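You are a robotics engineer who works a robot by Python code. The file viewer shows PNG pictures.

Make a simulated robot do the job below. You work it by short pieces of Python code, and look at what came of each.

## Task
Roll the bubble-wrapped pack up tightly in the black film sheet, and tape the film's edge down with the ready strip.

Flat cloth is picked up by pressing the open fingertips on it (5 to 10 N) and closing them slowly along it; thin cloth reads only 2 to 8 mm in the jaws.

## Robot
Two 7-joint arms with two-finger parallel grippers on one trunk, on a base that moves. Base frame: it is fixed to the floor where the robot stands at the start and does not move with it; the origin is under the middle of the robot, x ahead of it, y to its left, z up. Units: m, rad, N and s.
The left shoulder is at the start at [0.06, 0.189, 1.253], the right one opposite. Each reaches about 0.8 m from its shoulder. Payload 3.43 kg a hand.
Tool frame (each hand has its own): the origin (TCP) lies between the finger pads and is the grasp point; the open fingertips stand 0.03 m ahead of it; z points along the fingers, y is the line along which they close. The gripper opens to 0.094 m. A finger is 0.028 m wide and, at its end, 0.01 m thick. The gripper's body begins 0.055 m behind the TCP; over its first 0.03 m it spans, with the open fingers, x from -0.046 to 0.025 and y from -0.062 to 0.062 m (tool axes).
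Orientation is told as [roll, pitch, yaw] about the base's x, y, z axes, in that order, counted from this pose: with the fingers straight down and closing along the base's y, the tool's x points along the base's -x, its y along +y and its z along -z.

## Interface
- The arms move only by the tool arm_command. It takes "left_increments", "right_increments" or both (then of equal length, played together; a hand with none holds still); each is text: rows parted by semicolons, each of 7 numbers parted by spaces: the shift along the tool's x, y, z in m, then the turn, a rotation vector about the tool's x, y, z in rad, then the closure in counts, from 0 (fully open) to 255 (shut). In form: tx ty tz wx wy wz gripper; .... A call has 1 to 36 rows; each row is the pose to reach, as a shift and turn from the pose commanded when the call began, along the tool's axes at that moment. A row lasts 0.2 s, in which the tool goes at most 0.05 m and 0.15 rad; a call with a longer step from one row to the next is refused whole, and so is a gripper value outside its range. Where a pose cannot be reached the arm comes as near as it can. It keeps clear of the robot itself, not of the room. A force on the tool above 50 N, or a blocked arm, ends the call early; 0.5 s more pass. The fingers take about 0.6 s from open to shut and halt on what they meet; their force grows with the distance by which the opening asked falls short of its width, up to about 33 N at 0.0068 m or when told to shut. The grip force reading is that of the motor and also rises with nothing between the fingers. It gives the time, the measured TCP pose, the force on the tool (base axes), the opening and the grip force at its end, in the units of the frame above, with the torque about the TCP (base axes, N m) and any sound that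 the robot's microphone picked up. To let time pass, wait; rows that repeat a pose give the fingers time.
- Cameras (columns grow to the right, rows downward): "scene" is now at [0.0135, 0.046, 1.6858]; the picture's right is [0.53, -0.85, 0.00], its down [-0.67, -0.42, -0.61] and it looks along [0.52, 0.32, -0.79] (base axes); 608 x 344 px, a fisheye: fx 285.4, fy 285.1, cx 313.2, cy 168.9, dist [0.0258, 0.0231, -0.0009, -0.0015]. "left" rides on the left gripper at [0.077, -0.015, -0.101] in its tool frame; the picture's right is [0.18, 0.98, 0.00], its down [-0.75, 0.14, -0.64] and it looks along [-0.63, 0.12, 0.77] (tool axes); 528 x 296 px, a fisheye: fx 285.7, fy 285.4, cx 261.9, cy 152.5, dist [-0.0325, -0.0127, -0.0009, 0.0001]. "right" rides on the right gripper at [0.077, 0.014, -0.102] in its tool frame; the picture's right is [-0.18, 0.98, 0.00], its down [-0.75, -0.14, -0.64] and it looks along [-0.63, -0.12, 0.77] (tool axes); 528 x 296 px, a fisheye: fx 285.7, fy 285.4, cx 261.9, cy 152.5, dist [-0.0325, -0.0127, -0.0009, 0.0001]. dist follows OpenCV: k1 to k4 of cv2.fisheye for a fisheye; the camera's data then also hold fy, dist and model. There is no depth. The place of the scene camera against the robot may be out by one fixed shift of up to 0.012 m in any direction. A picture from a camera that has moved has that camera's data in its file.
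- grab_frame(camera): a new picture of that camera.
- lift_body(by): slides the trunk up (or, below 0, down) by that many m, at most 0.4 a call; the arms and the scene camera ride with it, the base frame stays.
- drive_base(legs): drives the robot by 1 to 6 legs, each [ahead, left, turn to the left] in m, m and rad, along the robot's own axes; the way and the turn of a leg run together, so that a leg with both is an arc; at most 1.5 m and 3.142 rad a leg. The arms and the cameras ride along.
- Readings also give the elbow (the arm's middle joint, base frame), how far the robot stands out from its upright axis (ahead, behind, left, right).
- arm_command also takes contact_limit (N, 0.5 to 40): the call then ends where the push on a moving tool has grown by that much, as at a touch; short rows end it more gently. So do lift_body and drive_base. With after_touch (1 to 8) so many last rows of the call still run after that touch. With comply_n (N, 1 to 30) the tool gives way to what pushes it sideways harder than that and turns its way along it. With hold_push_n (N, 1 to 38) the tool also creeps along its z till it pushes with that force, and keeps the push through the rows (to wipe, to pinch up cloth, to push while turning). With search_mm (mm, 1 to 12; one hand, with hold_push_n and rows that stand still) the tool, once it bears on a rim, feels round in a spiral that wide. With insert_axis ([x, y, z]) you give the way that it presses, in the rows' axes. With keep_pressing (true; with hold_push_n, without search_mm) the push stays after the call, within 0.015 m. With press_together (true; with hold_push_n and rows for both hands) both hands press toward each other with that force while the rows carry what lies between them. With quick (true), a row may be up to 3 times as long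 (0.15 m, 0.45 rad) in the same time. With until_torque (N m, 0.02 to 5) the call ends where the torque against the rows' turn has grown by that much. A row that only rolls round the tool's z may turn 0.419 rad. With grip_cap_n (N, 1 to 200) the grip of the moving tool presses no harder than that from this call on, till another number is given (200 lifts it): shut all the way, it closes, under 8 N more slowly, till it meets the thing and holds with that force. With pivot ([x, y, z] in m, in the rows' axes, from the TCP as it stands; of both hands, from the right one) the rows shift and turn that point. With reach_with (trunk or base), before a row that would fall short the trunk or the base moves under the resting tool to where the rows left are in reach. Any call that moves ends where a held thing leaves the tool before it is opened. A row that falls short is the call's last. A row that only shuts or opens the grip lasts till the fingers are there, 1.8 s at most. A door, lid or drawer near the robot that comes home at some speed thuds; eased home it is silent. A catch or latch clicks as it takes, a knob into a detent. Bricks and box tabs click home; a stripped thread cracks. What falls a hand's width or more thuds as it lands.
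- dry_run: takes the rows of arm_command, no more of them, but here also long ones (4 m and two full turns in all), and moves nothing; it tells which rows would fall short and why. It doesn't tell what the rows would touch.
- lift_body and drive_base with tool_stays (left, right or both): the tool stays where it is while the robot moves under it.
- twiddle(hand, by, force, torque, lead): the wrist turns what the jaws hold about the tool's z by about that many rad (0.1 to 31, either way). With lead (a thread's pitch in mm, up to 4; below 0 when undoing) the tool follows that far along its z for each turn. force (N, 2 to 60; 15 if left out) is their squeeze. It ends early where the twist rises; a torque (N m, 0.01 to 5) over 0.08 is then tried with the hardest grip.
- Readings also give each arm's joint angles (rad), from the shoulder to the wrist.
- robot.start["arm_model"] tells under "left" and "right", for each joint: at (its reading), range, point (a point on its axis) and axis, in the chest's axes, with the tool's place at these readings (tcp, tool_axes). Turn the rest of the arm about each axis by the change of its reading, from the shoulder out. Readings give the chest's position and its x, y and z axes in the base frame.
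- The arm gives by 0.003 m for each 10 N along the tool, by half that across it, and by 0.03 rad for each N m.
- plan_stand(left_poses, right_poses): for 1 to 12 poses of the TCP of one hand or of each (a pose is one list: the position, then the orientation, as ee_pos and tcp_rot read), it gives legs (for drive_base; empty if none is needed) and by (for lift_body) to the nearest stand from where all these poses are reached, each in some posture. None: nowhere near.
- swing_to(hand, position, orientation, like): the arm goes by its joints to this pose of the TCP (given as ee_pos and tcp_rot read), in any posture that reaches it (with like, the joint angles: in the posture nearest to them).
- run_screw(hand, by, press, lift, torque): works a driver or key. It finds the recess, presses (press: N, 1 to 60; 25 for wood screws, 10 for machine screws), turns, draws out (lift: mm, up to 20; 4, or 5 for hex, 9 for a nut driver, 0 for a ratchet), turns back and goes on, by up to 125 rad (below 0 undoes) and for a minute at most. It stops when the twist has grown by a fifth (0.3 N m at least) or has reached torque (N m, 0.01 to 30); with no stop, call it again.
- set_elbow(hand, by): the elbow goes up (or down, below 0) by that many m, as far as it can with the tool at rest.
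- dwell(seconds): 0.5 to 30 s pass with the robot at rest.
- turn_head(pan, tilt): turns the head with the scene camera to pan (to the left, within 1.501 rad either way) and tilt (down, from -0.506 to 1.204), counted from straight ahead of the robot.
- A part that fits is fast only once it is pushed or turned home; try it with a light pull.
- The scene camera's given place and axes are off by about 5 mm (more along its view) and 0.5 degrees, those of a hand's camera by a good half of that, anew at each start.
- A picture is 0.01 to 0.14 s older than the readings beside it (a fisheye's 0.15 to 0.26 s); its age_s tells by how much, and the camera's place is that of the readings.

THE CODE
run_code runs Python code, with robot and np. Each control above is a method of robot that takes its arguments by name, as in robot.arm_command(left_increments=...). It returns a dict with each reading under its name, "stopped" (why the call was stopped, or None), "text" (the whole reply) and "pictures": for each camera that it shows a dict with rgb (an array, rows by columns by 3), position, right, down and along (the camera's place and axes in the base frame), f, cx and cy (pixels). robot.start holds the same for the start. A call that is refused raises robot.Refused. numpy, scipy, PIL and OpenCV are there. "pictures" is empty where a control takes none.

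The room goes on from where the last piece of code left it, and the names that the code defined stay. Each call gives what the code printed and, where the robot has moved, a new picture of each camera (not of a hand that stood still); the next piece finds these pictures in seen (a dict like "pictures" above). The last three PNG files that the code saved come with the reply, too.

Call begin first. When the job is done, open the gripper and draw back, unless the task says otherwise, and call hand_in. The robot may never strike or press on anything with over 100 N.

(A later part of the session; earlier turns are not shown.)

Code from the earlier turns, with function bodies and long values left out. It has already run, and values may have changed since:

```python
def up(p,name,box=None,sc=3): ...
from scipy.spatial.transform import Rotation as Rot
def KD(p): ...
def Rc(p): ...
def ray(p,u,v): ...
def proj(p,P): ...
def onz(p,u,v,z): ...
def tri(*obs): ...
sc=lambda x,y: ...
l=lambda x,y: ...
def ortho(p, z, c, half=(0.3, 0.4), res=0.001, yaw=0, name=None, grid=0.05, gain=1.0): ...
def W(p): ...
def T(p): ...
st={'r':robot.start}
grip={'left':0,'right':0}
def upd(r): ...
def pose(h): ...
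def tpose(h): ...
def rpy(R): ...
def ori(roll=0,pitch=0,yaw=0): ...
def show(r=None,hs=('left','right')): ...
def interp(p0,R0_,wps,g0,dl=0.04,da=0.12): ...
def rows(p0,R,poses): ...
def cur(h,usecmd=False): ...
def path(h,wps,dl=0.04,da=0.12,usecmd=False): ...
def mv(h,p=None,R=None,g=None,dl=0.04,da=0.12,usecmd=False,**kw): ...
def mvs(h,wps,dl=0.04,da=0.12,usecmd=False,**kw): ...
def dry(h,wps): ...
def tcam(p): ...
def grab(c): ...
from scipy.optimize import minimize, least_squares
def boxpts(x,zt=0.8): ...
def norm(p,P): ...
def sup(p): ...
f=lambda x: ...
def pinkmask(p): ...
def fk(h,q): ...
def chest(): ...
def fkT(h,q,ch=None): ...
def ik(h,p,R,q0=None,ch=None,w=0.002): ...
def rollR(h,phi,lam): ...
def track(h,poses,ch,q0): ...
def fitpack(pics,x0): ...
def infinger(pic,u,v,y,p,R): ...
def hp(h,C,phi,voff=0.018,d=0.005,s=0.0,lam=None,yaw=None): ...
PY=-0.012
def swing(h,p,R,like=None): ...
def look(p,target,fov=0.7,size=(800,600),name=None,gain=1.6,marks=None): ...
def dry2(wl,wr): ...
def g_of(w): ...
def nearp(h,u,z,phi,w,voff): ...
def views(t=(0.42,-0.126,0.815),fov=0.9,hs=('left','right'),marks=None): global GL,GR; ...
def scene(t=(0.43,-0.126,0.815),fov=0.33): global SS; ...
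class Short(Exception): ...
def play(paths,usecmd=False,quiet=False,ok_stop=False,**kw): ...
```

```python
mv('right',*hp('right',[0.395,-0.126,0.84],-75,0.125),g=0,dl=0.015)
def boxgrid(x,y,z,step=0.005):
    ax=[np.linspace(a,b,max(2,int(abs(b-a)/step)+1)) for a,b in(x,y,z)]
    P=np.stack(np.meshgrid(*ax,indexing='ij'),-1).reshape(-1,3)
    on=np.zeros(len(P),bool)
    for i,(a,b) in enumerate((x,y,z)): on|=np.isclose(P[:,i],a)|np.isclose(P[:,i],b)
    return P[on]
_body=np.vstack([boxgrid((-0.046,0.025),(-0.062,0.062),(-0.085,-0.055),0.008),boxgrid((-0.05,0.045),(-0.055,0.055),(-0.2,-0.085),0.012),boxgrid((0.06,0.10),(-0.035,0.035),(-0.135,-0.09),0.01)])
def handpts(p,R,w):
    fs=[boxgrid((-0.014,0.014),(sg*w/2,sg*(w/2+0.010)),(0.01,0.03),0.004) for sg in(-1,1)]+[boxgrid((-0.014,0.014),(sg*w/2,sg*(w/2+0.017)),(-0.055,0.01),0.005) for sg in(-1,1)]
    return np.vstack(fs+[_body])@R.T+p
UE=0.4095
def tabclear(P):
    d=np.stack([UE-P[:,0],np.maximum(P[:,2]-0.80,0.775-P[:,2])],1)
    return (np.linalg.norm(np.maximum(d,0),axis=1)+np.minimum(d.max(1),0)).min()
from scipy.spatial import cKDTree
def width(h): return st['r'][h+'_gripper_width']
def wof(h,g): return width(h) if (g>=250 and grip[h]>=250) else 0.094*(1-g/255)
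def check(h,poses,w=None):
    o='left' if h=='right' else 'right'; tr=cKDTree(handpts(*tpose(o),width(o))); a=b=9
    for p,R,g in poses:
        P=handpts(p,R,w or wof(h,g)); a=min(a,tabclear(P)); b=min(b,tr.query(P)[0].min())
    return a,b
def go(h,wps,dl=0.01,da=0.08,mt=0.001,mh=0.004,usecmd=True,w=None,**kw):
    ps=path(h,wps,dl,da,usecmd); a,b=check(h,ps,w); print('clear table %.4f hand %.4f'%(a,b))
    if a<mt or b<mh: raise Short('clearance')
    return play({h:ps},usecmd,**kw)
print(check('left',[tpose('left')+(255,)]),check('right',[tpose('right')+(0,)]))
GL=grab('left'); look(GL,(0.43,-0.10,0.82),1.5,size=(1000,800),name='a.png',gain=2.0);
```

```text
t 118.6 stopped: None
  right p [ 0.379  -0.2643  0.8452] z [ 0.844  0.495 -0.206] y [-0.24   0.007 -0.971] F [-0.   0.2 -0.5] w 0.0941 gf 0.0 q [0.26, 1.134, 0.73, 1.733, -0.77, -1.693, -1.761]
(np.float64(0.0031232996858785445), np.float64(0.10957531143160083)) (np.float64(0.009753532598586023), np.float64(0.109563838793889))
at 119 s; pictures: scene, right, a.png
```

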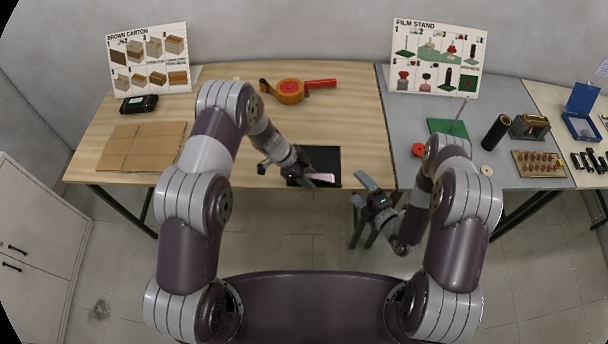

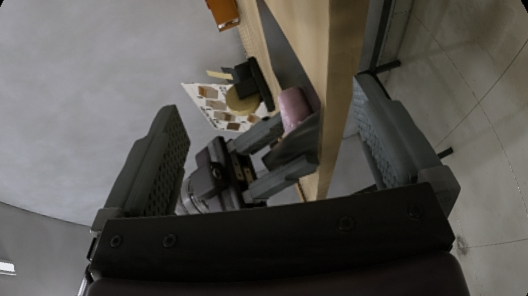

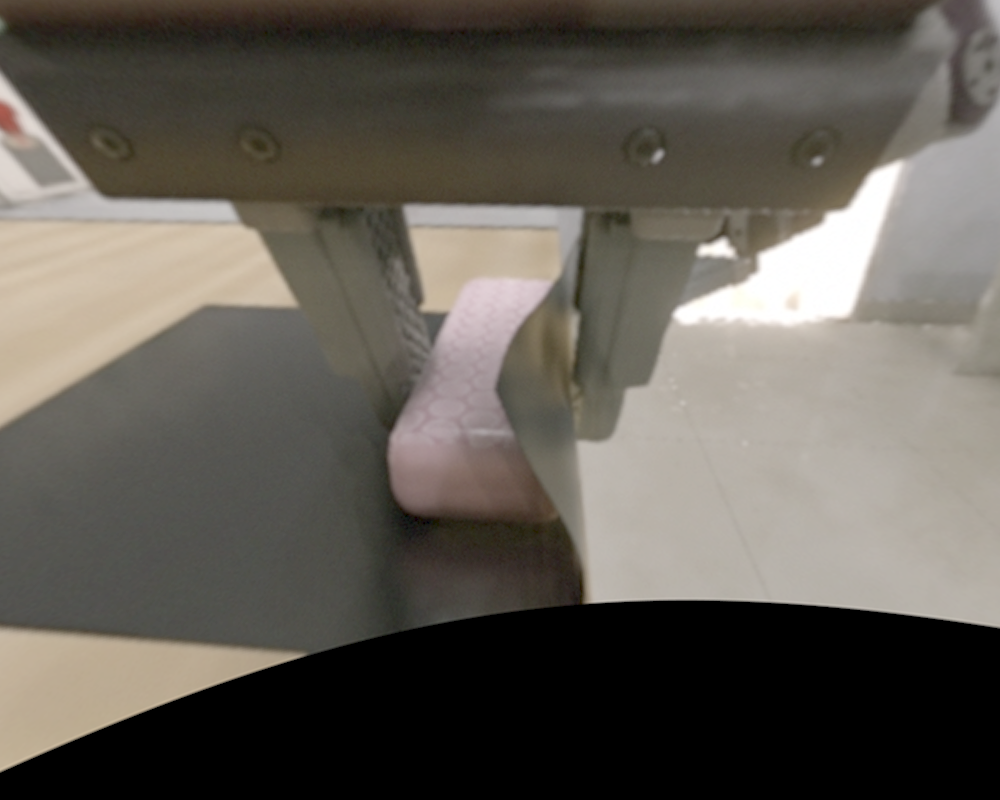

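```python
pk={}
def attach(h,C,Rp):
    p,R=tpose(h); pk.update(h=h,c=R.T@(np.asarray(C)-p),R=R.T@Rp)
def packpose():
    p,R=tpose(pk['h']); return p+R@pk['c'],R@pk['R']
def PR(state,yaw=None): return Rot.from_euler('z',PY if yaw is None else yaw).as_matrix()@Rot.from_euler('y',np.radians(state)).as_matrix()
def hand_for(C,Rp):
    R=Rp@pk['R'].T; return np.asarray(C,float)-R@pk['c'],R,255
def pshow():
    C,Rp=packpose(); a=Rp[:,1]; 
    x=Rp[:,0]; print('pack',C,'axis',a,'state',round(np.degrees(np.arctan2(-x[2],x[0]))%360,1))
def pmarks(C=None,Rp=None,off=0.0):
    if C is None: C,Rp=packpose()
    a,b,rr=0.0205+off,0.0125+off,0.007+off; o=[]
    for k,(sx,sz) in enumerate([(1,1),(-1,1),(-1,-1),(1,-1)]):
        for t in np.linspace(0,np.pi/2,5)+k*np.pi/2: o.append([sx*(a-rr)+rr*np.cos(t),0,sz*(b-rr)+rr*np.sin(t)])
    o=np.array(o+o[:1])
    return [(o+[0,y,0])@Rp.T+C for y in(-0.052,0.052)]
attach('left',[0.435,-0.126,0.8135],PR(0))
go('left',[hand_for([0.398,-0.126,0.8138],PR(0))],dl=0.004,usecmd=False)
pshow()
C,Rp=packpose()
go('right',[hp('right',C+[0,0,0.004],-90,0.06,d=-0.045)+(g_of(0.056),)],dl=0.015)
views(t=(0.40,-0.126,0.82),fov=1.1,marks=pmarks()); scene()
```

```text
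clear table 0.0032 hand 0.1079
t 123.2 stopped: None
  left p [ 0.3987 -0.1042  0.837 ] z [-0.006 -0.501 -0.865] y [ 1.    -0.011 -0.   ] F [ 0.4 -0.2 -0.8] w 0.0414 gf 10.1 q [-0.166, 0.963, 0.276, 1.649, -1.857, -0.543, 0.499]
pack [ 0.3978 -0.1258  0.8144] axis [0.013  0.9999 0.    ] state 0.0
clear table 0.0192 hand 0.0551
t 125.1 stopped: None
  right p [ 0.3309 -0.1971  0.8186] z [0.869 0.494 0.028] y [ 0.027  0.01  -1.   ] F [ 0.5 -0.7 -0.1] w 0.0699 gf 0.1 q [-0.115, 1.265, 1.164, 1.168, -0.443, -2.021, -1.765]
at 127 s; pictures: scene, right, left, a.png, b.png
```

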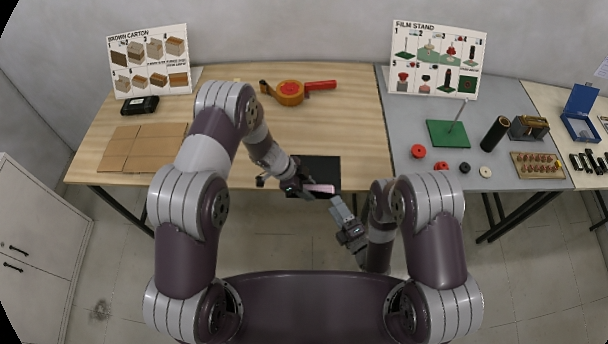

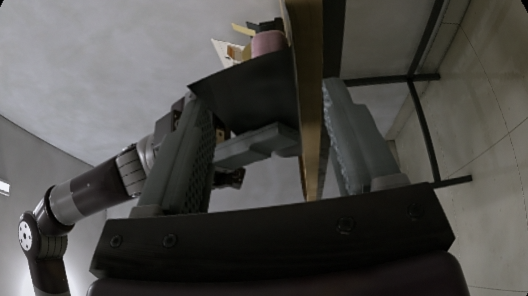

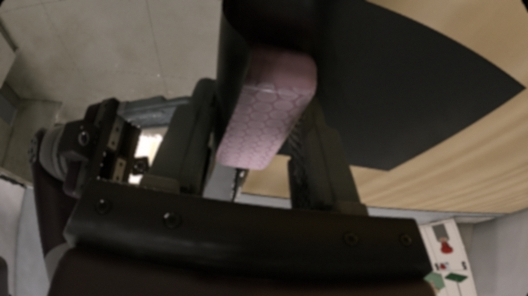

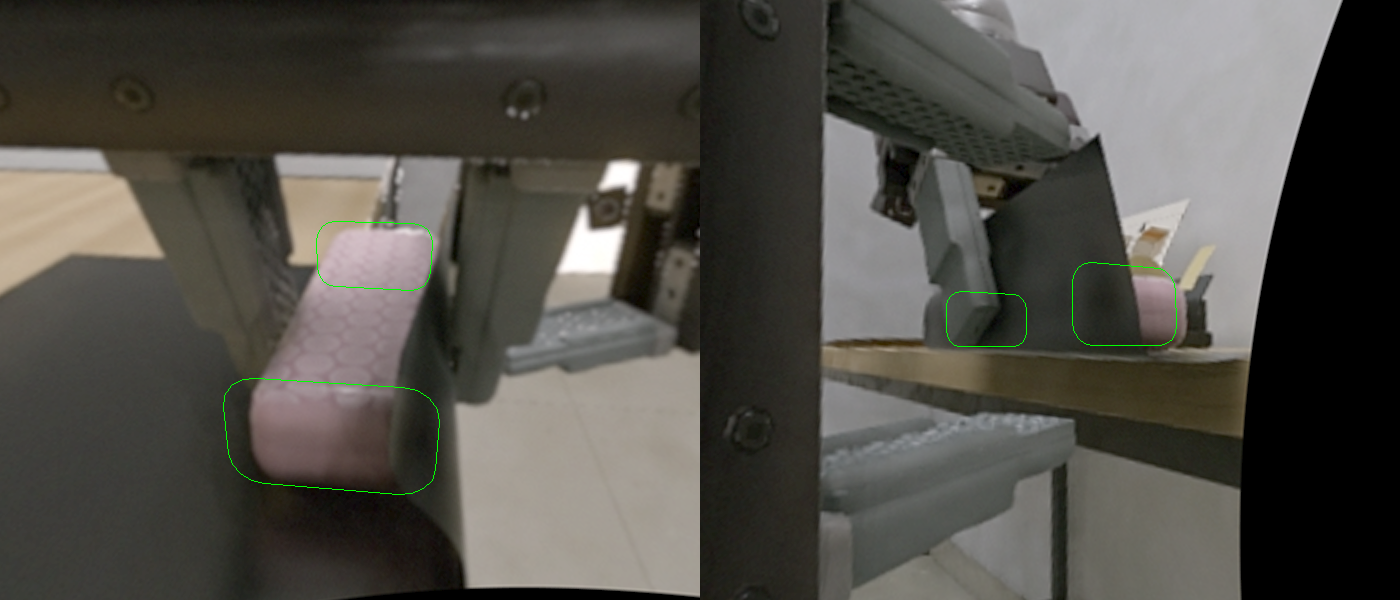

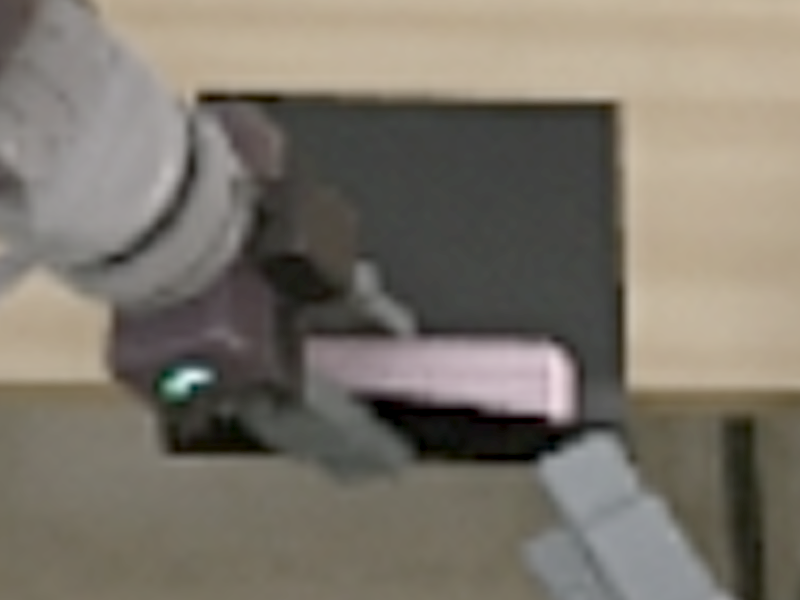

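```python
cal={}
feat={'right':[((437,263),(0.0135,-0.0475,0.03)),((475,355),(-0.0135,-0.0475,0.03)),((884,189),(0.0135,0.0475,0.03)),((884,297),(-0.0135,0.0475,0.03))],
      'left':[((419,186),(0.0135,-0.0475,0.03)),((419,293),(-0.0135,-0.0475,0.03)),((868,261),(0.0135,0.0475,0.03)),((829,355),(-0.0135,0.0475,0.03))]}
def applycal(pic,p,R,x):
    q=dict(pic); q['position']=pic['position']+R@x[:3]; dR=R@Rot.from_rotvec(x[3:]).as_matrix()@R.T
    for k in('right','down','along'): q[k]=dR@pic[k]
    return q
for h in('left','right'):
    pic=tcam(robot.grab_frame(camera=h)['pictures'][h]); p,R=tpose(h)
    print(h,R.T@(pic['position']-p))
    def f(x):
        q=applycal(pic,p,R,x)
        return np.concatenate([(proj(q,p+R@np.array(X))-(np.array(uv)/2.5-0.3))/1.0 for uv,X in feat[h]]+[x[:3]/0.003,x[3:]/0.005])
    o=least_squares(f,np.zeros(6),x_scale=0.001); cal[h]=o.x; print(o.x,o.fun[:8].round(1))
def grab(c):
    r=robot.grab_frame(camera=c); pic=tcam(r['pictures'][c])
    return applycal(pic,*tpose(c),cal[c]) if c in cal else pic
r=upd(robot.dwell(seconds=0.5)); show(r); pshow()
views(t=(0.40,-0.126,0.82),fov=1.1,marks=pmarks())
```

```text
left [ 0.0793 -0.0153 -0.0997]
[-0.0019  0.0042  0.0004 -0.0008 -0.0013 -0.0021] [ 0.5 -0.1 -0.   0.6 -0.1 -0.8 -0.1  0.5]
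right [ 0.0781  0.0152 -0.0999]
[-0.     -0.0025  0.0006  0.0036 -0.0005 -0.0042] [-0.1 -0.3  0.6  1.4 -0.7 -0.6  0.2 -0.4]
t 129.7 stopped: None
  left p [ 0.3983 -0.102   0.8358] z [-0.007 -0.501 -0.865] y [ 1.    -0.011 -0.002] F [-0.3 -1.3 -1. ] w 0.0414 gf 9.8 q [-0.166, 0.956, 0.339, 1.595, -1.855, -0.543, 0.499]
  right p [ 0.3326 -0.197   0.8178] z [0.868 0.495 0.029] y [ 0.025  0.015 -1.   ] F [-0.7 -0.3 -0.1] w 0.0565 gf 0.2 q [-0.113, 1.267, 1.161, 1.168, -0.443, -2.019, -1.761]
  >> left_mean force: [-0.24, 0.17, -0.85]
  >> right_mean force: [-0.33, -0.45, -0.23]
pack [ 0.3974 -0.1236  0.8132] axis [ 0.013   0.9999 -0.    ] state 0.1
at 130 s; pictures: scene, a.png
```

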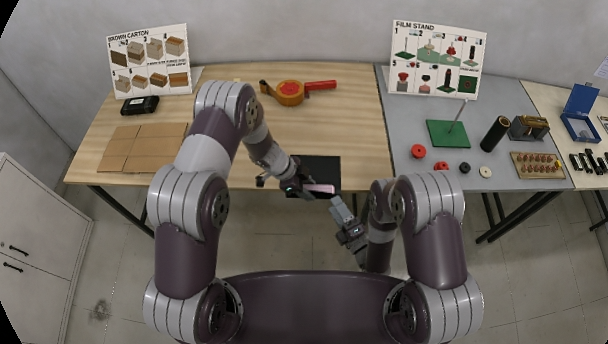

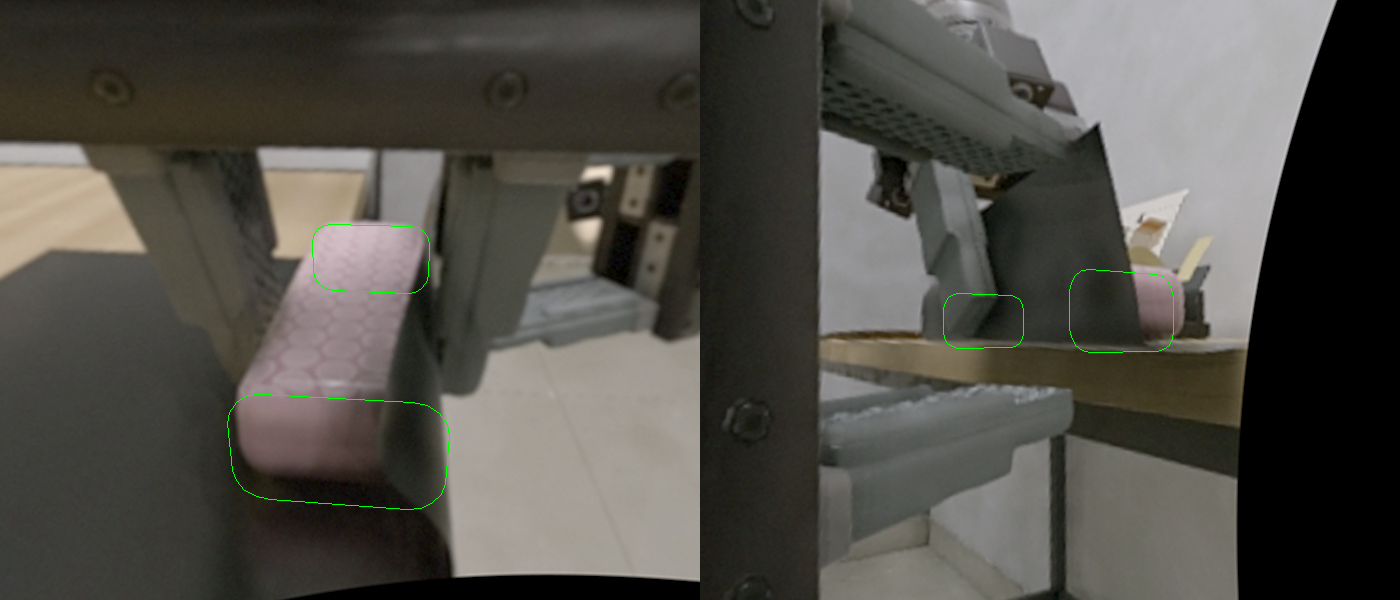

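```python
attach('left',packpose()[0]+[0,-0.0025,0.0007],packpose()[1])
go('left',[hand_for([0.397,-0.126,0.8155],PR(4))],dl=0.004,usecmd=False)
C,Rp=packpose(); pshow()
go('right',[hp('right',C,-86,0.016,d=-0.036,s=0.006)+(g_of(0.05),),hp('right',C,-86,0.016,d=-0.018,s=0.005)+(g_of(0.048),)],dl=0.004,usecmd=False)
pshow();views(t=(0.40,-0.126,0.82),fov=1.1); scene()
```

```text
clear table 0.0023 hand 0.0519
t 133.1 stopped: None
  left p [ 0.3988 -0.1027  0.8367] z [-0.063 -0.501 -0.863] y [ 0.998 -0.012 -0.066] F [ 0.1 -0.1 -1.2] w 0.0414 gf 10.0 q [-0.162, 1.004, 0.271, 1.581, -1.997, -0.586, 0.665]
pack [ 0.3964 -0.1268  0.8149] axis [ 0.0141  0.9999 -0.0004] state 3.8
clear table 0.0257 hand 0.0140
t 136.9 stopped: None
  right p [ 0.353  -0.1564  0.8223] z [ 0.871  0.486 -0.066] y [-0.07  -0.009 -0.997] F [1.1 0.1 0.1] w 0.0479 gf 0.0 q [-0.342, 1.105, 1.344, 0.991, -0.164, -1.801, -1.592]
pack [ 0.3964 -0.1267  0.8147] axis [ 0.0161  0.9999 -0.0004] state 3.8
at 138 s; pictures: scene, right, left, a.png, b.png
```

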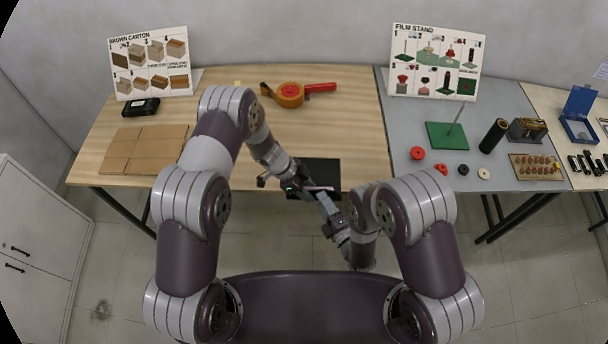

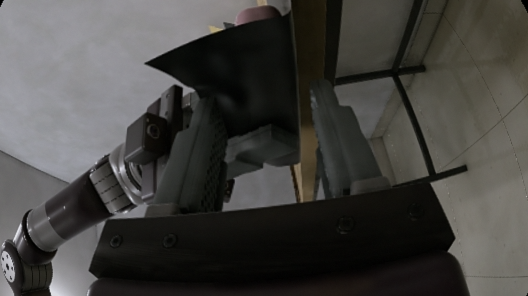

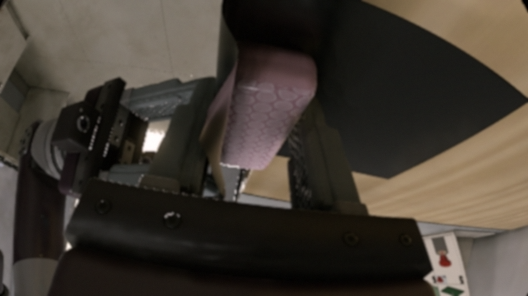

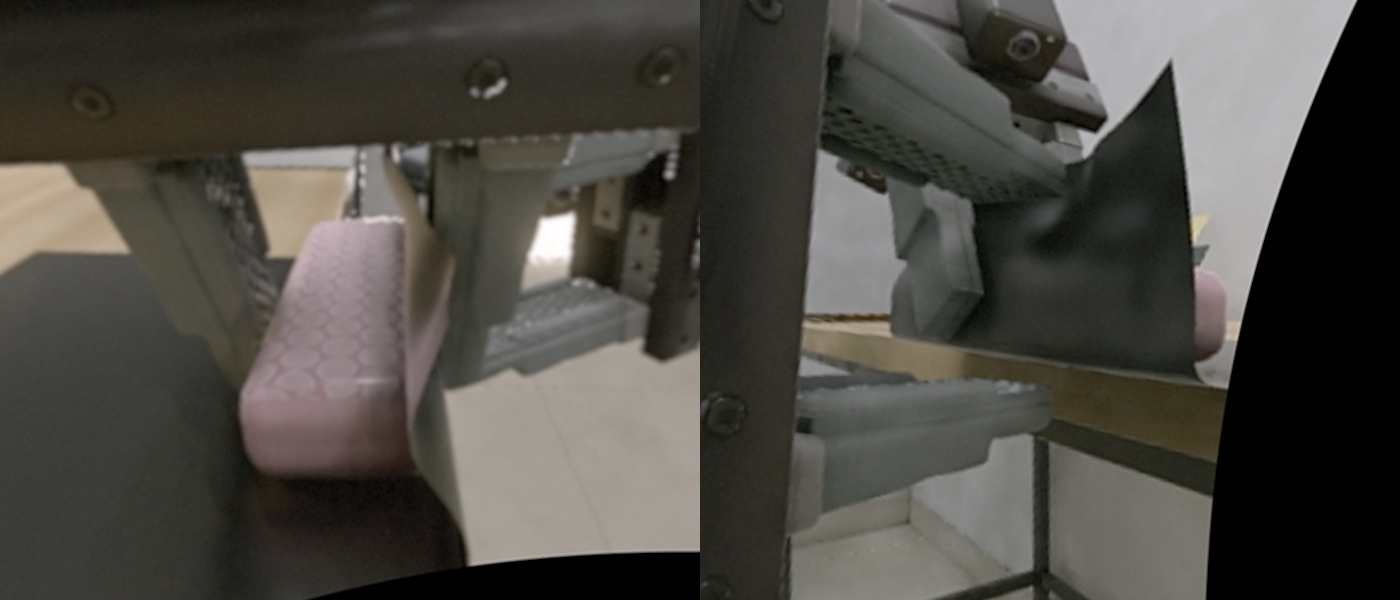

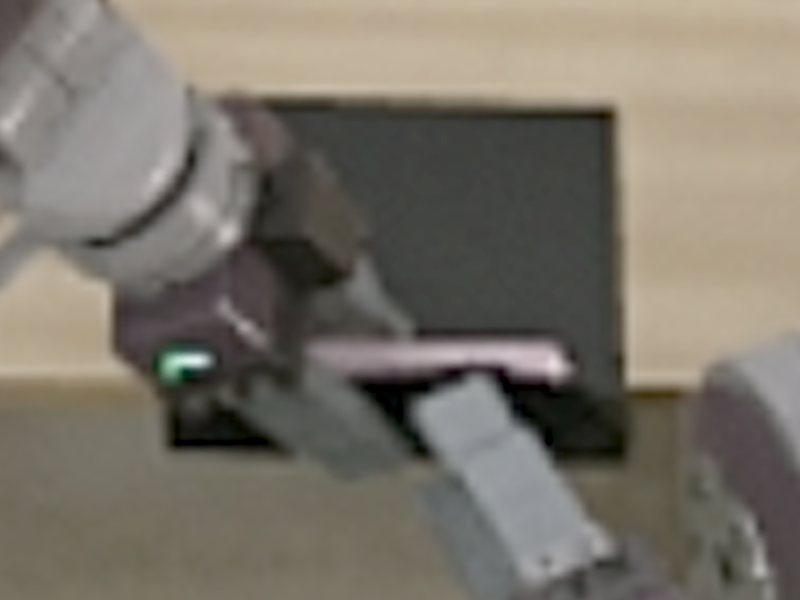

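```python
C,Rp=packpose()
go('right',[hp('right',C,-86,0.016,d=-0.006,s=0.003)+(g_of(0.042),),hp('right',C,-86,0.016,d=0.003,s=0.001)+(g_of(0.038),)],dl=0.003)
pshow();views(t=(0.40,-0.126,0.82),fov=1.1); scene()
```

```text
clear table 0.0047 hand 0.0121
t 142.7 stopped: None
  right p [ 0.3739 -0.1571  0.8166] z [ 0.869  0.489 -0.07 ] y [-0.075 -0.008 -0.997] F [ 0.6 -1.   0.3] w 0.0385 gf 0.1 q [-0.3, 1.136, 1.297, 0.951, -0.208, -1.744, -1.592]
pack [ 0.3964 -0.1267  0.8147] axis [ 0.0161  0.9999 -0.0004] state 3.8
at 145 s; pictures: scene, right, a.png, b.png
```

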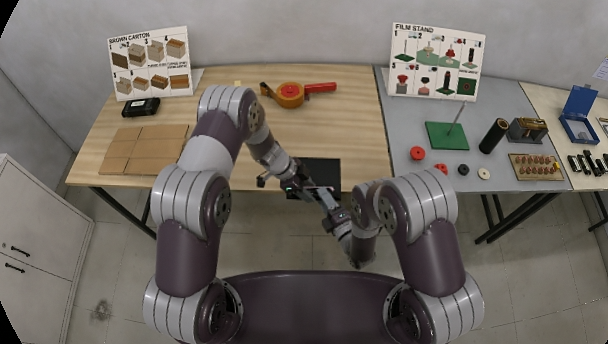

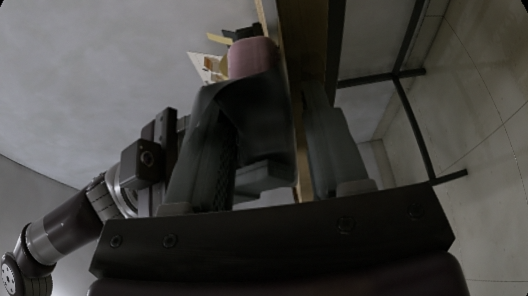

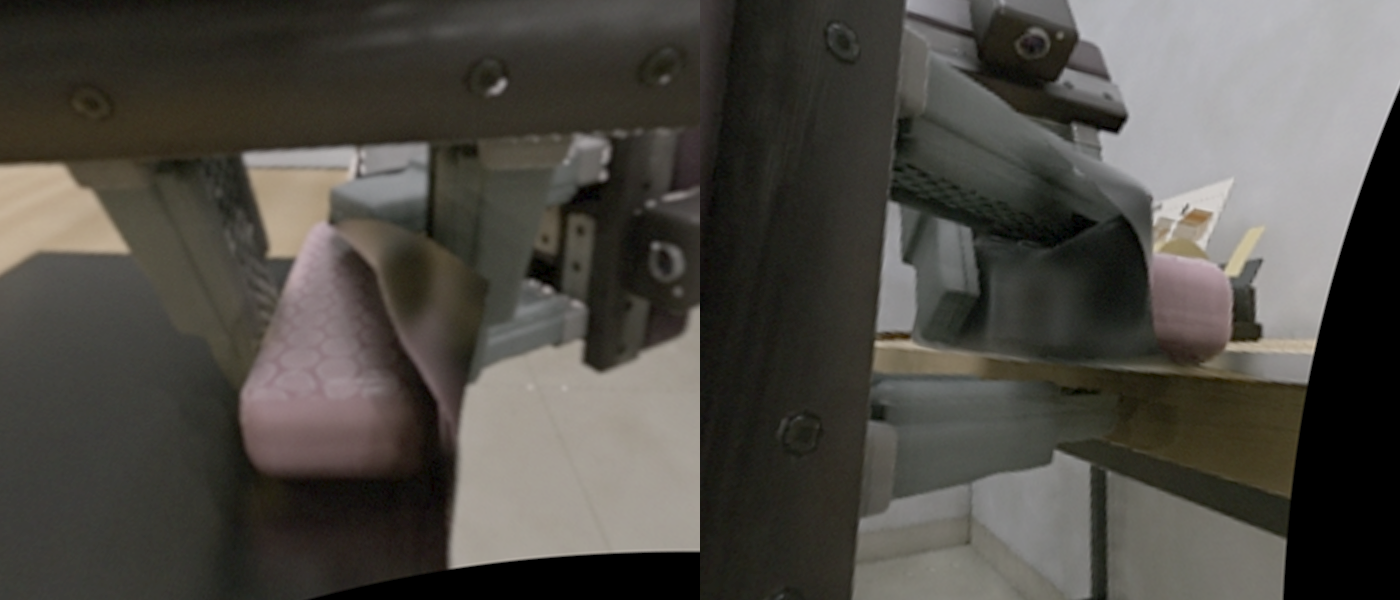

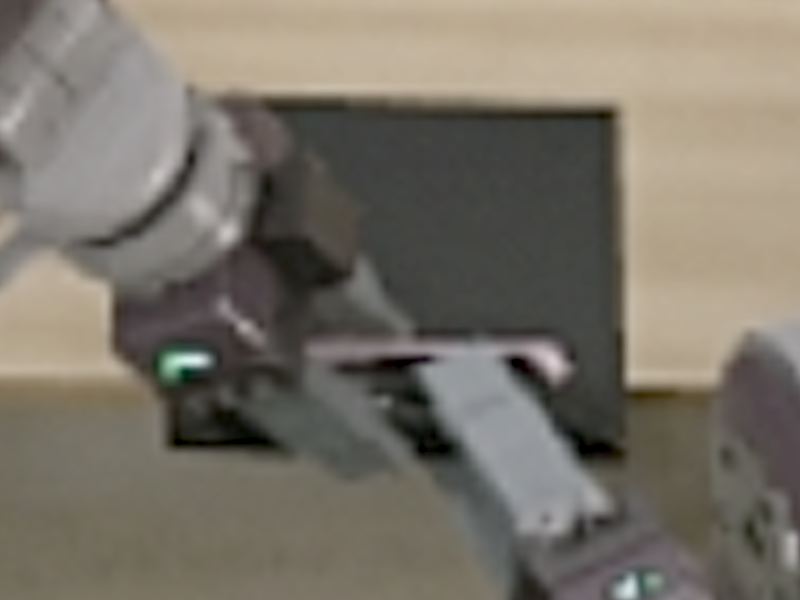

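```python
C,Rp=packpose()
go('right',[hp('right',C,-86,0.016,d=0.004,s=0.0)+(g_of(0.038),)],dl=0.003)
mv('right',None,None,g=255,grip_cap_n=12,usecmd=True)
show();pshow();views(t=(0.40,-0.126,0.82),fov=1.3); scene()
```

```text
clear table 0.0038 hand 0.0157
t 147.3 stopped: None
  right p [ 0.3752 -0.1568  0.8163] z [ 0.871  0.487 -0.066] y [-0.072 -0.006 -0.997] F [-0.   0.4  0.8] w 0.0385 gf 0.0 q [-0.298, 1.14, 1.293, 0.948, -0.208, -1.74, -1.592]
t 149.1 stopped: None
  right p [ 0.375  -0.1567  0.8166] z [ 0.872  0.485 -0.066] y [-0.071 -0.007 -0.997] F [ 0.6 -0.5  0.7] w 0.0281 gf 10.1 q [-0.3, 1.141, 1.293, 0.948, -0.206, -1.742, -1.592]
  >> left_mean force: [0.06, 0.08, -0.77]
  >> right_mean force: [-0.05, 0.0, 0.35]
t 149.1 stopped: None
  left p [ 0.3988 -0.1027  0.8365] z [-0.064 -0.501 -0.863] y [ 0.998 -0.014 -0.066] F [ 0.1 -0.4 -1.3] w 0.0414 gf 9.6 q [-0.162, 1.009, 0.33, 1.52, -1.99, -0.583, 0.656]
  right p [ 0.375  -0.1567  0.8166] z [ 0.872  0.485 -0.066] y [-0.071 -0.007 -0.997] F [ 0.6 -0.5  0.7] w 0.0281 gf 10.1 q [-0.3, 1.141, 1.293, 0.948, -0.206, -1.742, -1.592]
  >> left_mean force: [0.06, 0.08, -0.77]
  >> right_mean force: [-0.05, 0.0, 0.35]
pack [ 0.3964 -0.1268  0.8147] axis [ 0.0161  0.9999 -0.0004] state 3.8
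at 151 s; pictures: scene, right, a.png, b.png
```

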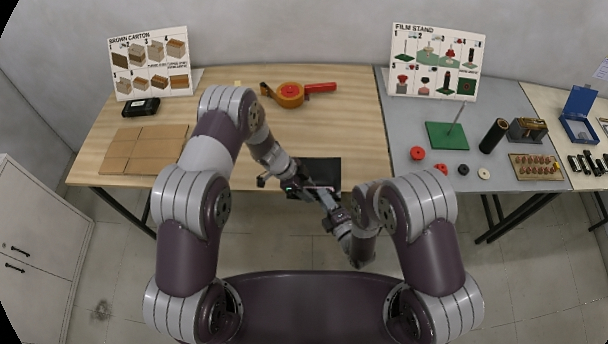

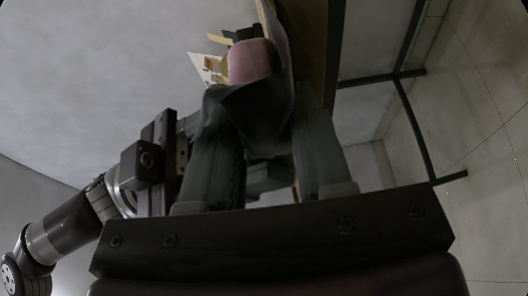

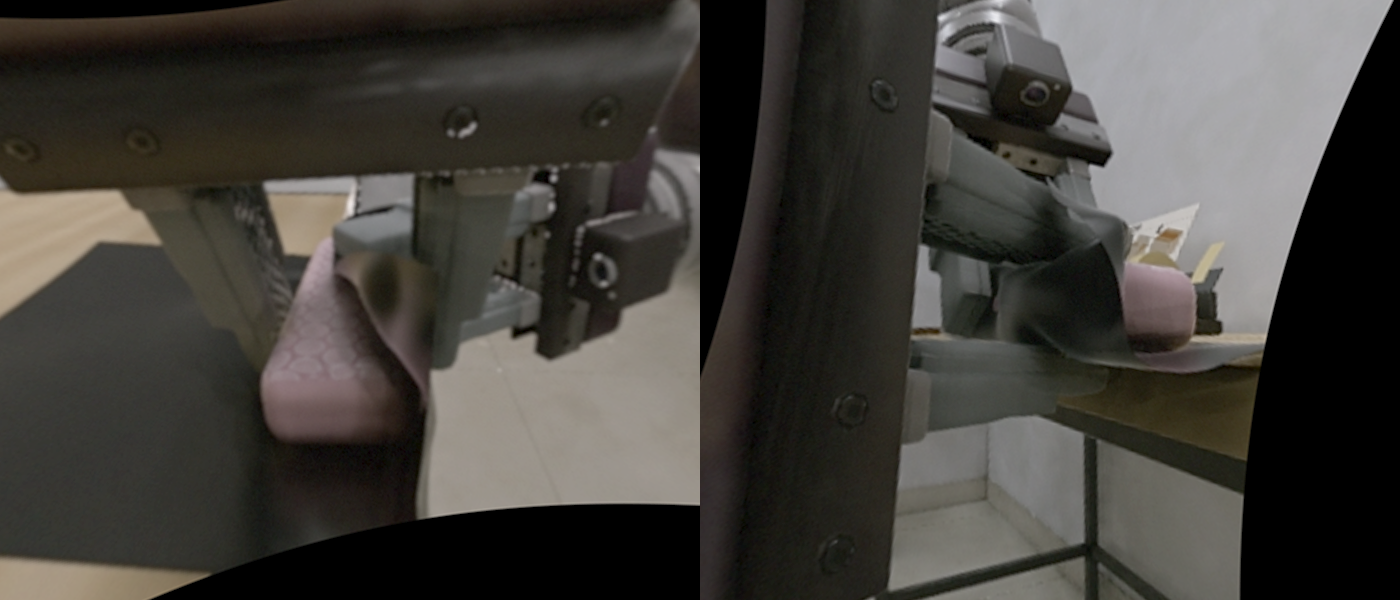

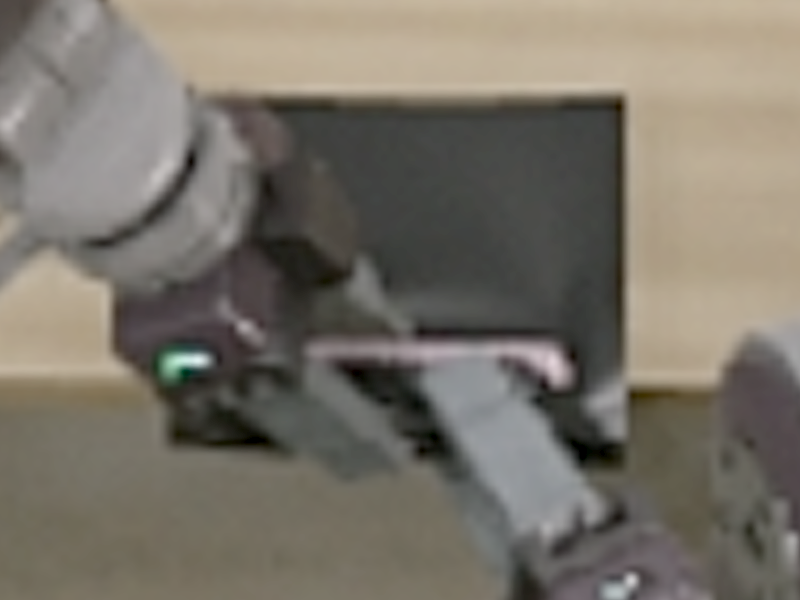

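```python
C,Rp=packpose(); attach('right',C+[0,0,0.0003],Rp)
mv('left',None,None,g=g_of(0.052),usecmd=False)
go('left',[hp('left',C,4,0.03,d=-0.05)+(g_of(0.052),)],dl=0.008,usecmd=False)
go('left',[(np.array([0.40,-0.07,0.90]),ori(yaw=-np.pi/2)@Rot.from_euler('y',0.25).as_matrix(),0)],dl=0.02)
pshow();views(t=(0.40,-0.126,0.82),fov=1.3); scene()
```

```text
t 153.5 stopped: None
  left p [ 0.3988 -0.1026  0.8365] z [-0.063 -0.501 -0.863] y [ 0.998 -0.012 -0.066] F [-0.3  0.6 -0.3] w 0.0521 gf 0.1 q [-0.162, 1.011, 0.328, 1.52, -1.991, -0.585, 0.658]
  >> left_mean force: [-0.11, -0.02, -0.17]
  >> right_mean force: [-0.17, -0.26, 0.57]
clear table 0.0080 hand 0.0145
t 155.8 stopped: None
  left p [ 0.4021 -0.0828  0.8916] z [-0.07  -0.501 -0.863] y [ 0.997 -0.01  -0.074] F [0.  0.  0.2] w 0.0521 gf 0.1 q [-0.11, 0.878, 0.281, 1.63, -2.126, -0.635, 0.764]
clear table 0.0548 hand 0.0491
t 158.0 stopped: None
  left p [ 0.4014 -0.0762  0.8969] z [-0.03  -0.109 -0.994] y [ 0.999  0.008 -0.031] F [-0.1 -0.1 -0.2] w 0.0941 gf 0.0 q [-0.291, 0.901, 0.12, 1.731, -2.848, -0.401, 1.592]
  >> left hand out of reach, approached as far as the arm can: row 7 (row 7: joint 5 at its end (1 is at the shoulder); short by 0.002 m and 0.122 rad)
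Traceback (most recent call last):
  File "code36", line 5, in <module>
    go('left',[(np.array([0.40,-0.07,0.90]),ori(yaw=-np.pi/2)@Rot.from_euler('y',0.25).as_matrix(),0)],dl=0.02)
    ~~^^^^^^^^^^^^^^^^^^^^^^^^^^^^^^^^^^^^^^^^^^^^^^^^^^^^^^^^^^^^^^^^^^^^^^^^^^^^^^^^^^^^^^^^^^^^^^^^^^^^^^^^^
  File "code30", line 28, in go
    return play({h:ps},usecmd,**kw)
  File "code24", line 16, in play
    if short or (r['stopped'] and not ok_stop and 'contact_limit' not in kw): raise Short('halted')
                                                                              ^^^^^^^^^^^^^^^^^^^^^
Short: halted
at 158 s; pictures: scene, left
```

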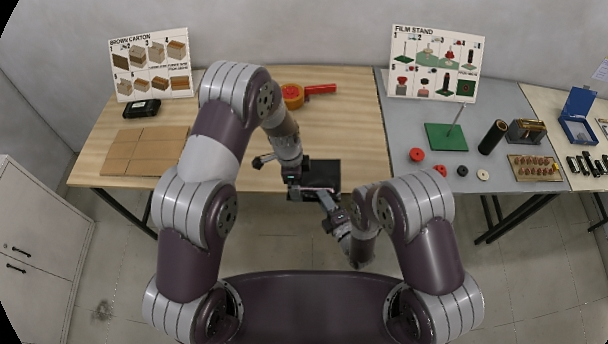

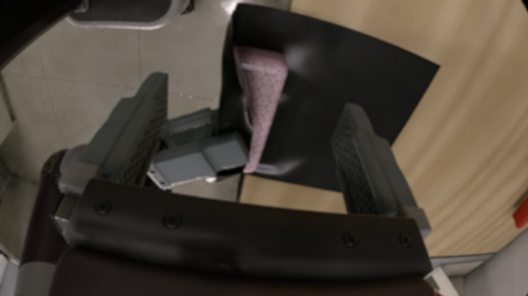

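```python
pshow(); GL=grab('left'); GR=grab('right')
look(GL,(0.40,-0.11,0.82),0.9,size=(1000,900),name='a.png',gain=2.2)
look(GR,(0.39,-0.17,0.82),1.4,size=(1000,800),name='c.png',gain=2.2);scene()
```

```text
pack [ 0.3959 -0.1268  0.8147] axis [ 0.012   0.9999 -0.0001] state 4.0
at 159 s; pictures: a.png, c.png, b.png
```

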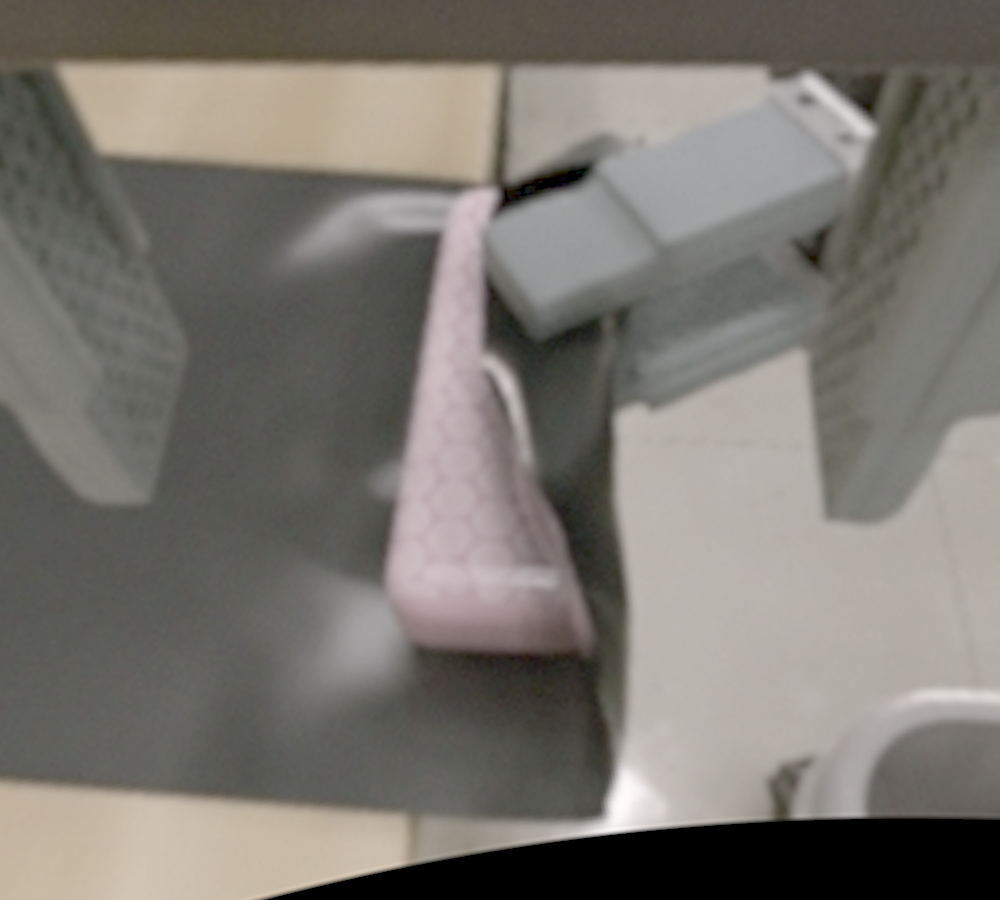

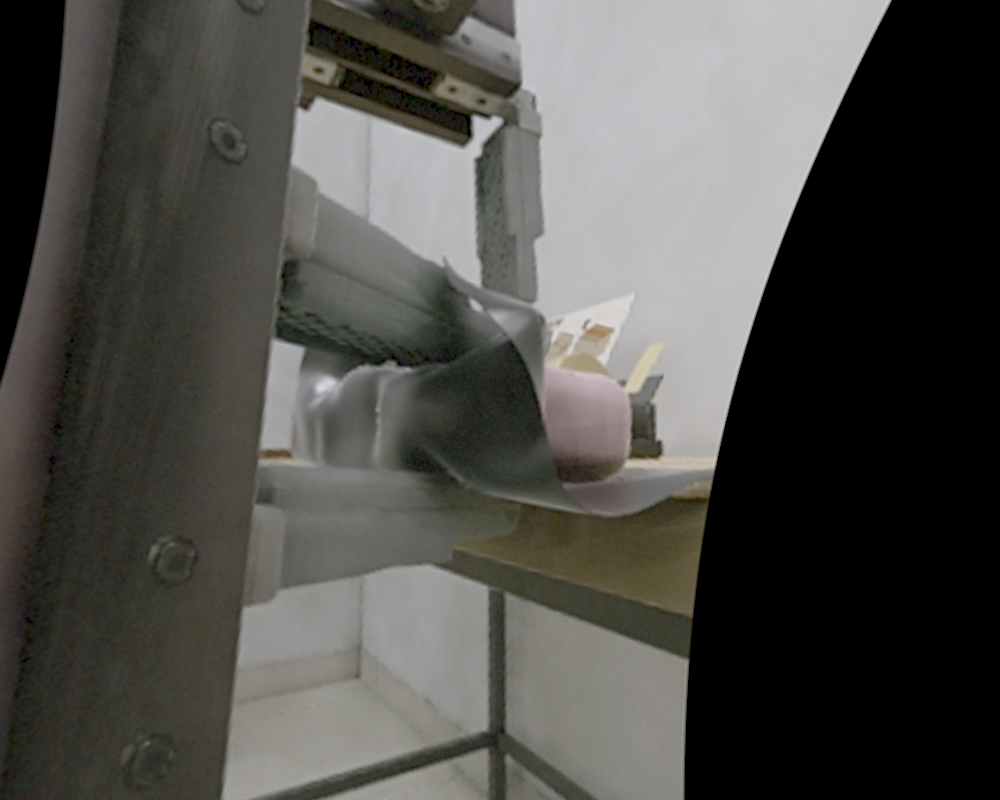

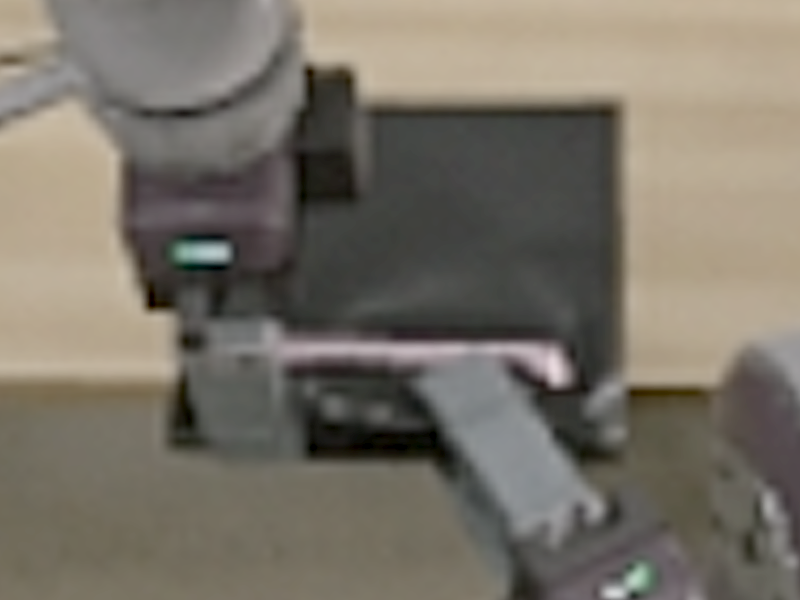

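```python
C,Rp=packpose()
go('left',[hp('left',C+[0,0,0.05],0,0.08,d=-0.02)+(0,),hp('left',C+[0,0,0.03],-40,0.09,d=-0.045)+(0,),hp('left',C,-80,0.07,d=-0.055,s=0.018)+(g_of(0.085),)],dl=0.02,usecmd=False)
pshow();views(t=(0.39,-0.126,0.82),fov=1.2); scene()
```

```text
clear table 0.0641 hand 0.0632
t 165.2 stopped: None
  left p [ 0.3214 -0.039   0.845 ] z [ 0.842 -0.516 -0.158] y [ 0.178 -0.01   0.984] F [ 0.2 -0.7  0.5] w 0.0849 gf 0.1 q [0.012, 0.855, 1.466, 1.225, -0.572, -1.756, -1.705]
pack [ 0.3944 -0.1278  0.8135] axis [ 0.012   0.9999 -0.0001] state 4.0
at 165 s; pictures: scene, left, a.png, b.png
```

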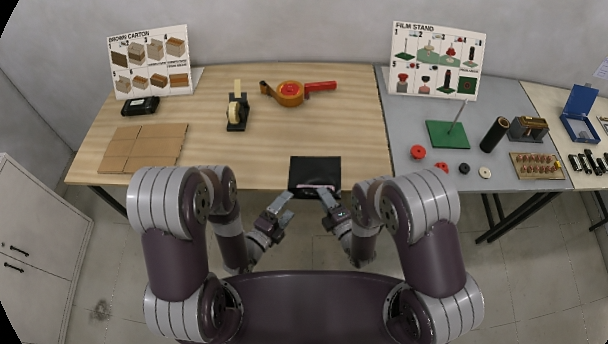

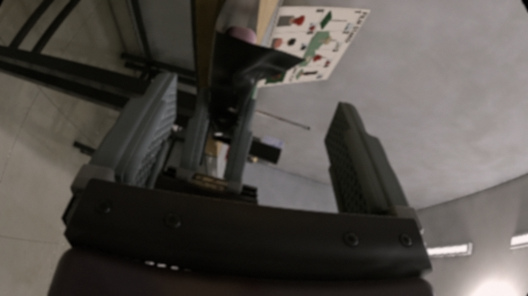

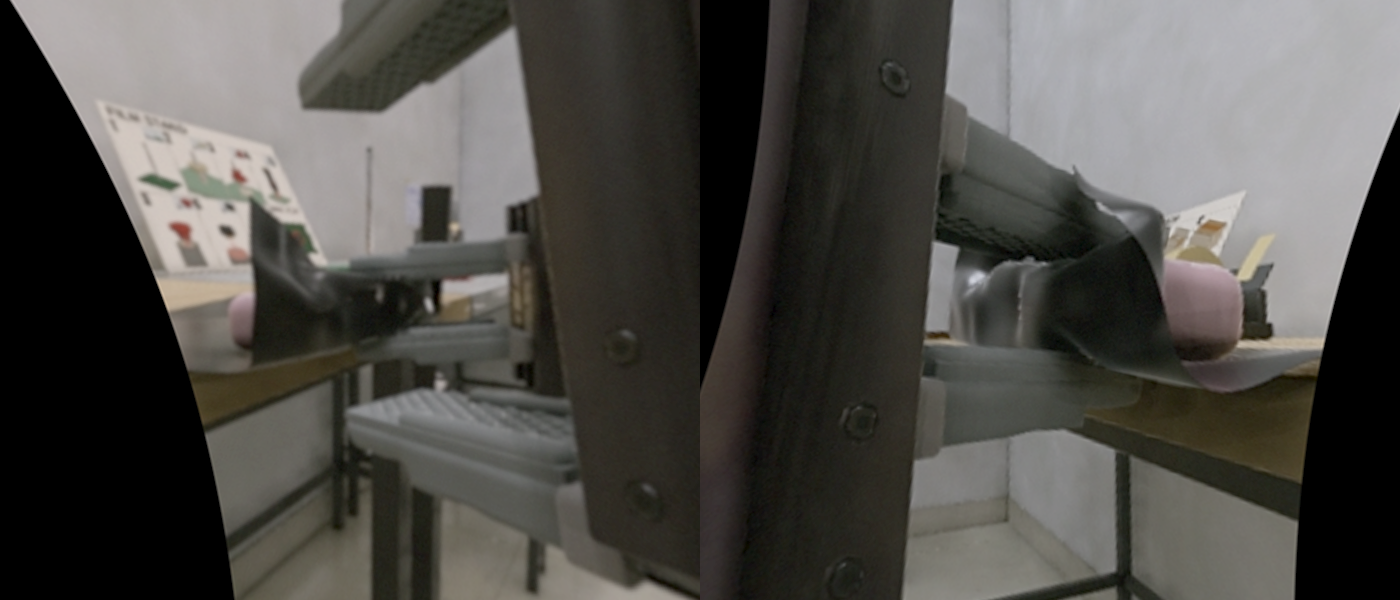

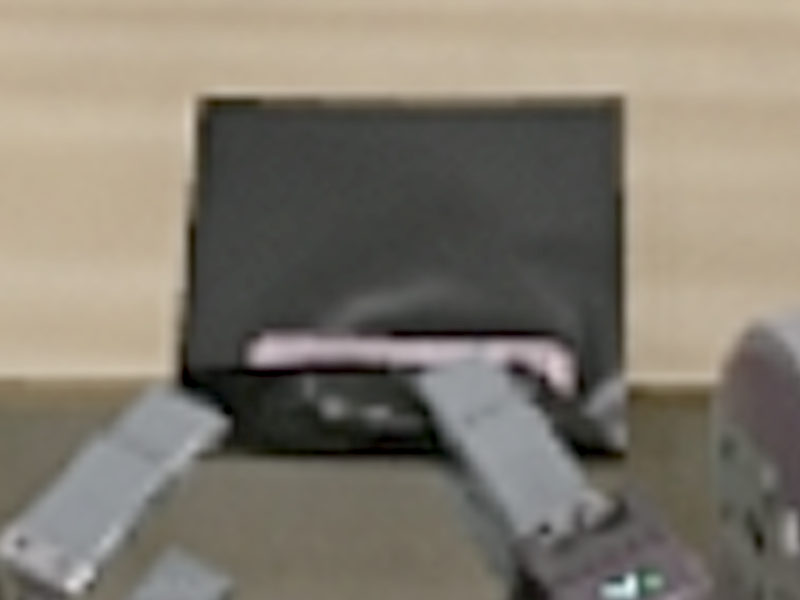

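```python
def jaw(h,C,phi,voff,d,top,bot):
    return hp(h,C,phi,voff,d=d,s=(top+bot)/2)+(g_of(top-bot),)
go('right',[hand_for([0.396,-0.126,0.8152],PR(4))],dl=0.003,usecmd=False,mt=0.0)
C,Rp=packpose(); pshow()
go('left',[jaw('left',C,-86,0.047,-0.045,0.036,-0.024)],dl=0.008,usecmd=False)
go('left',[jaw('left',C,-86,0.047,-0.025,0.036,-0.024),jaw('left',C,-86,0.046,-0.010,0.031,-0.022)],dl=0.003)
pshow();views(t=(0.39,-0.126,0.82),fov=1.4); scene()
```

```text
clear table 0.0029 hand 0.0819
t 165.9 stopped: None
  right p [ 0.3754 -0.1557  0.8162] z [ 0.87   0.489 -0.069] y [-0.075 -0.007 -0.997] F [ 0.5  0.3 -1.1] w 0.028 gf 9.3 q [-0.305, 1.098, 1.302, 0.977, -0.201, -1.735, -1.588]
pack [ 0.3967 -0.1257  0.8145] axis [ 0.012   0.9999 -0.0001] state 4.0
clear table 0.0517 hand 0.0580
t 167.6 stopped: None
  left p [ 0.3258 -0.0649  0.8275] z [ 0.86  -0.507 -0.055] y [0.064 0.001 0.998] F [ 0.1 -0.2  0.9] w 0.06 gf 0.0 q [-0.173, 1.045, 1.431, 1.04, -0.384, -1.866, -1.674]
clear table 0.0166 hand 0.0403
t 170.6 stopped: None
  left p [ 0.3614 -0.0657  0.8246] z [ 0.859 -0.508 -0.056] y [0.066 0.003 0.998] F [ 0.  -0.2  0.7] w 0.053 gf 0.1 q [-0.143, 1.059, 1.361, 1.0, -0.405, -1.773, -1.644]
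pack [ 0.3966 -0.1259  0.8145] axis [ 0.0139  0.9999 -0.0011] state 4.1
at 171 s; pictures: scene, left, a.png, b.png
```

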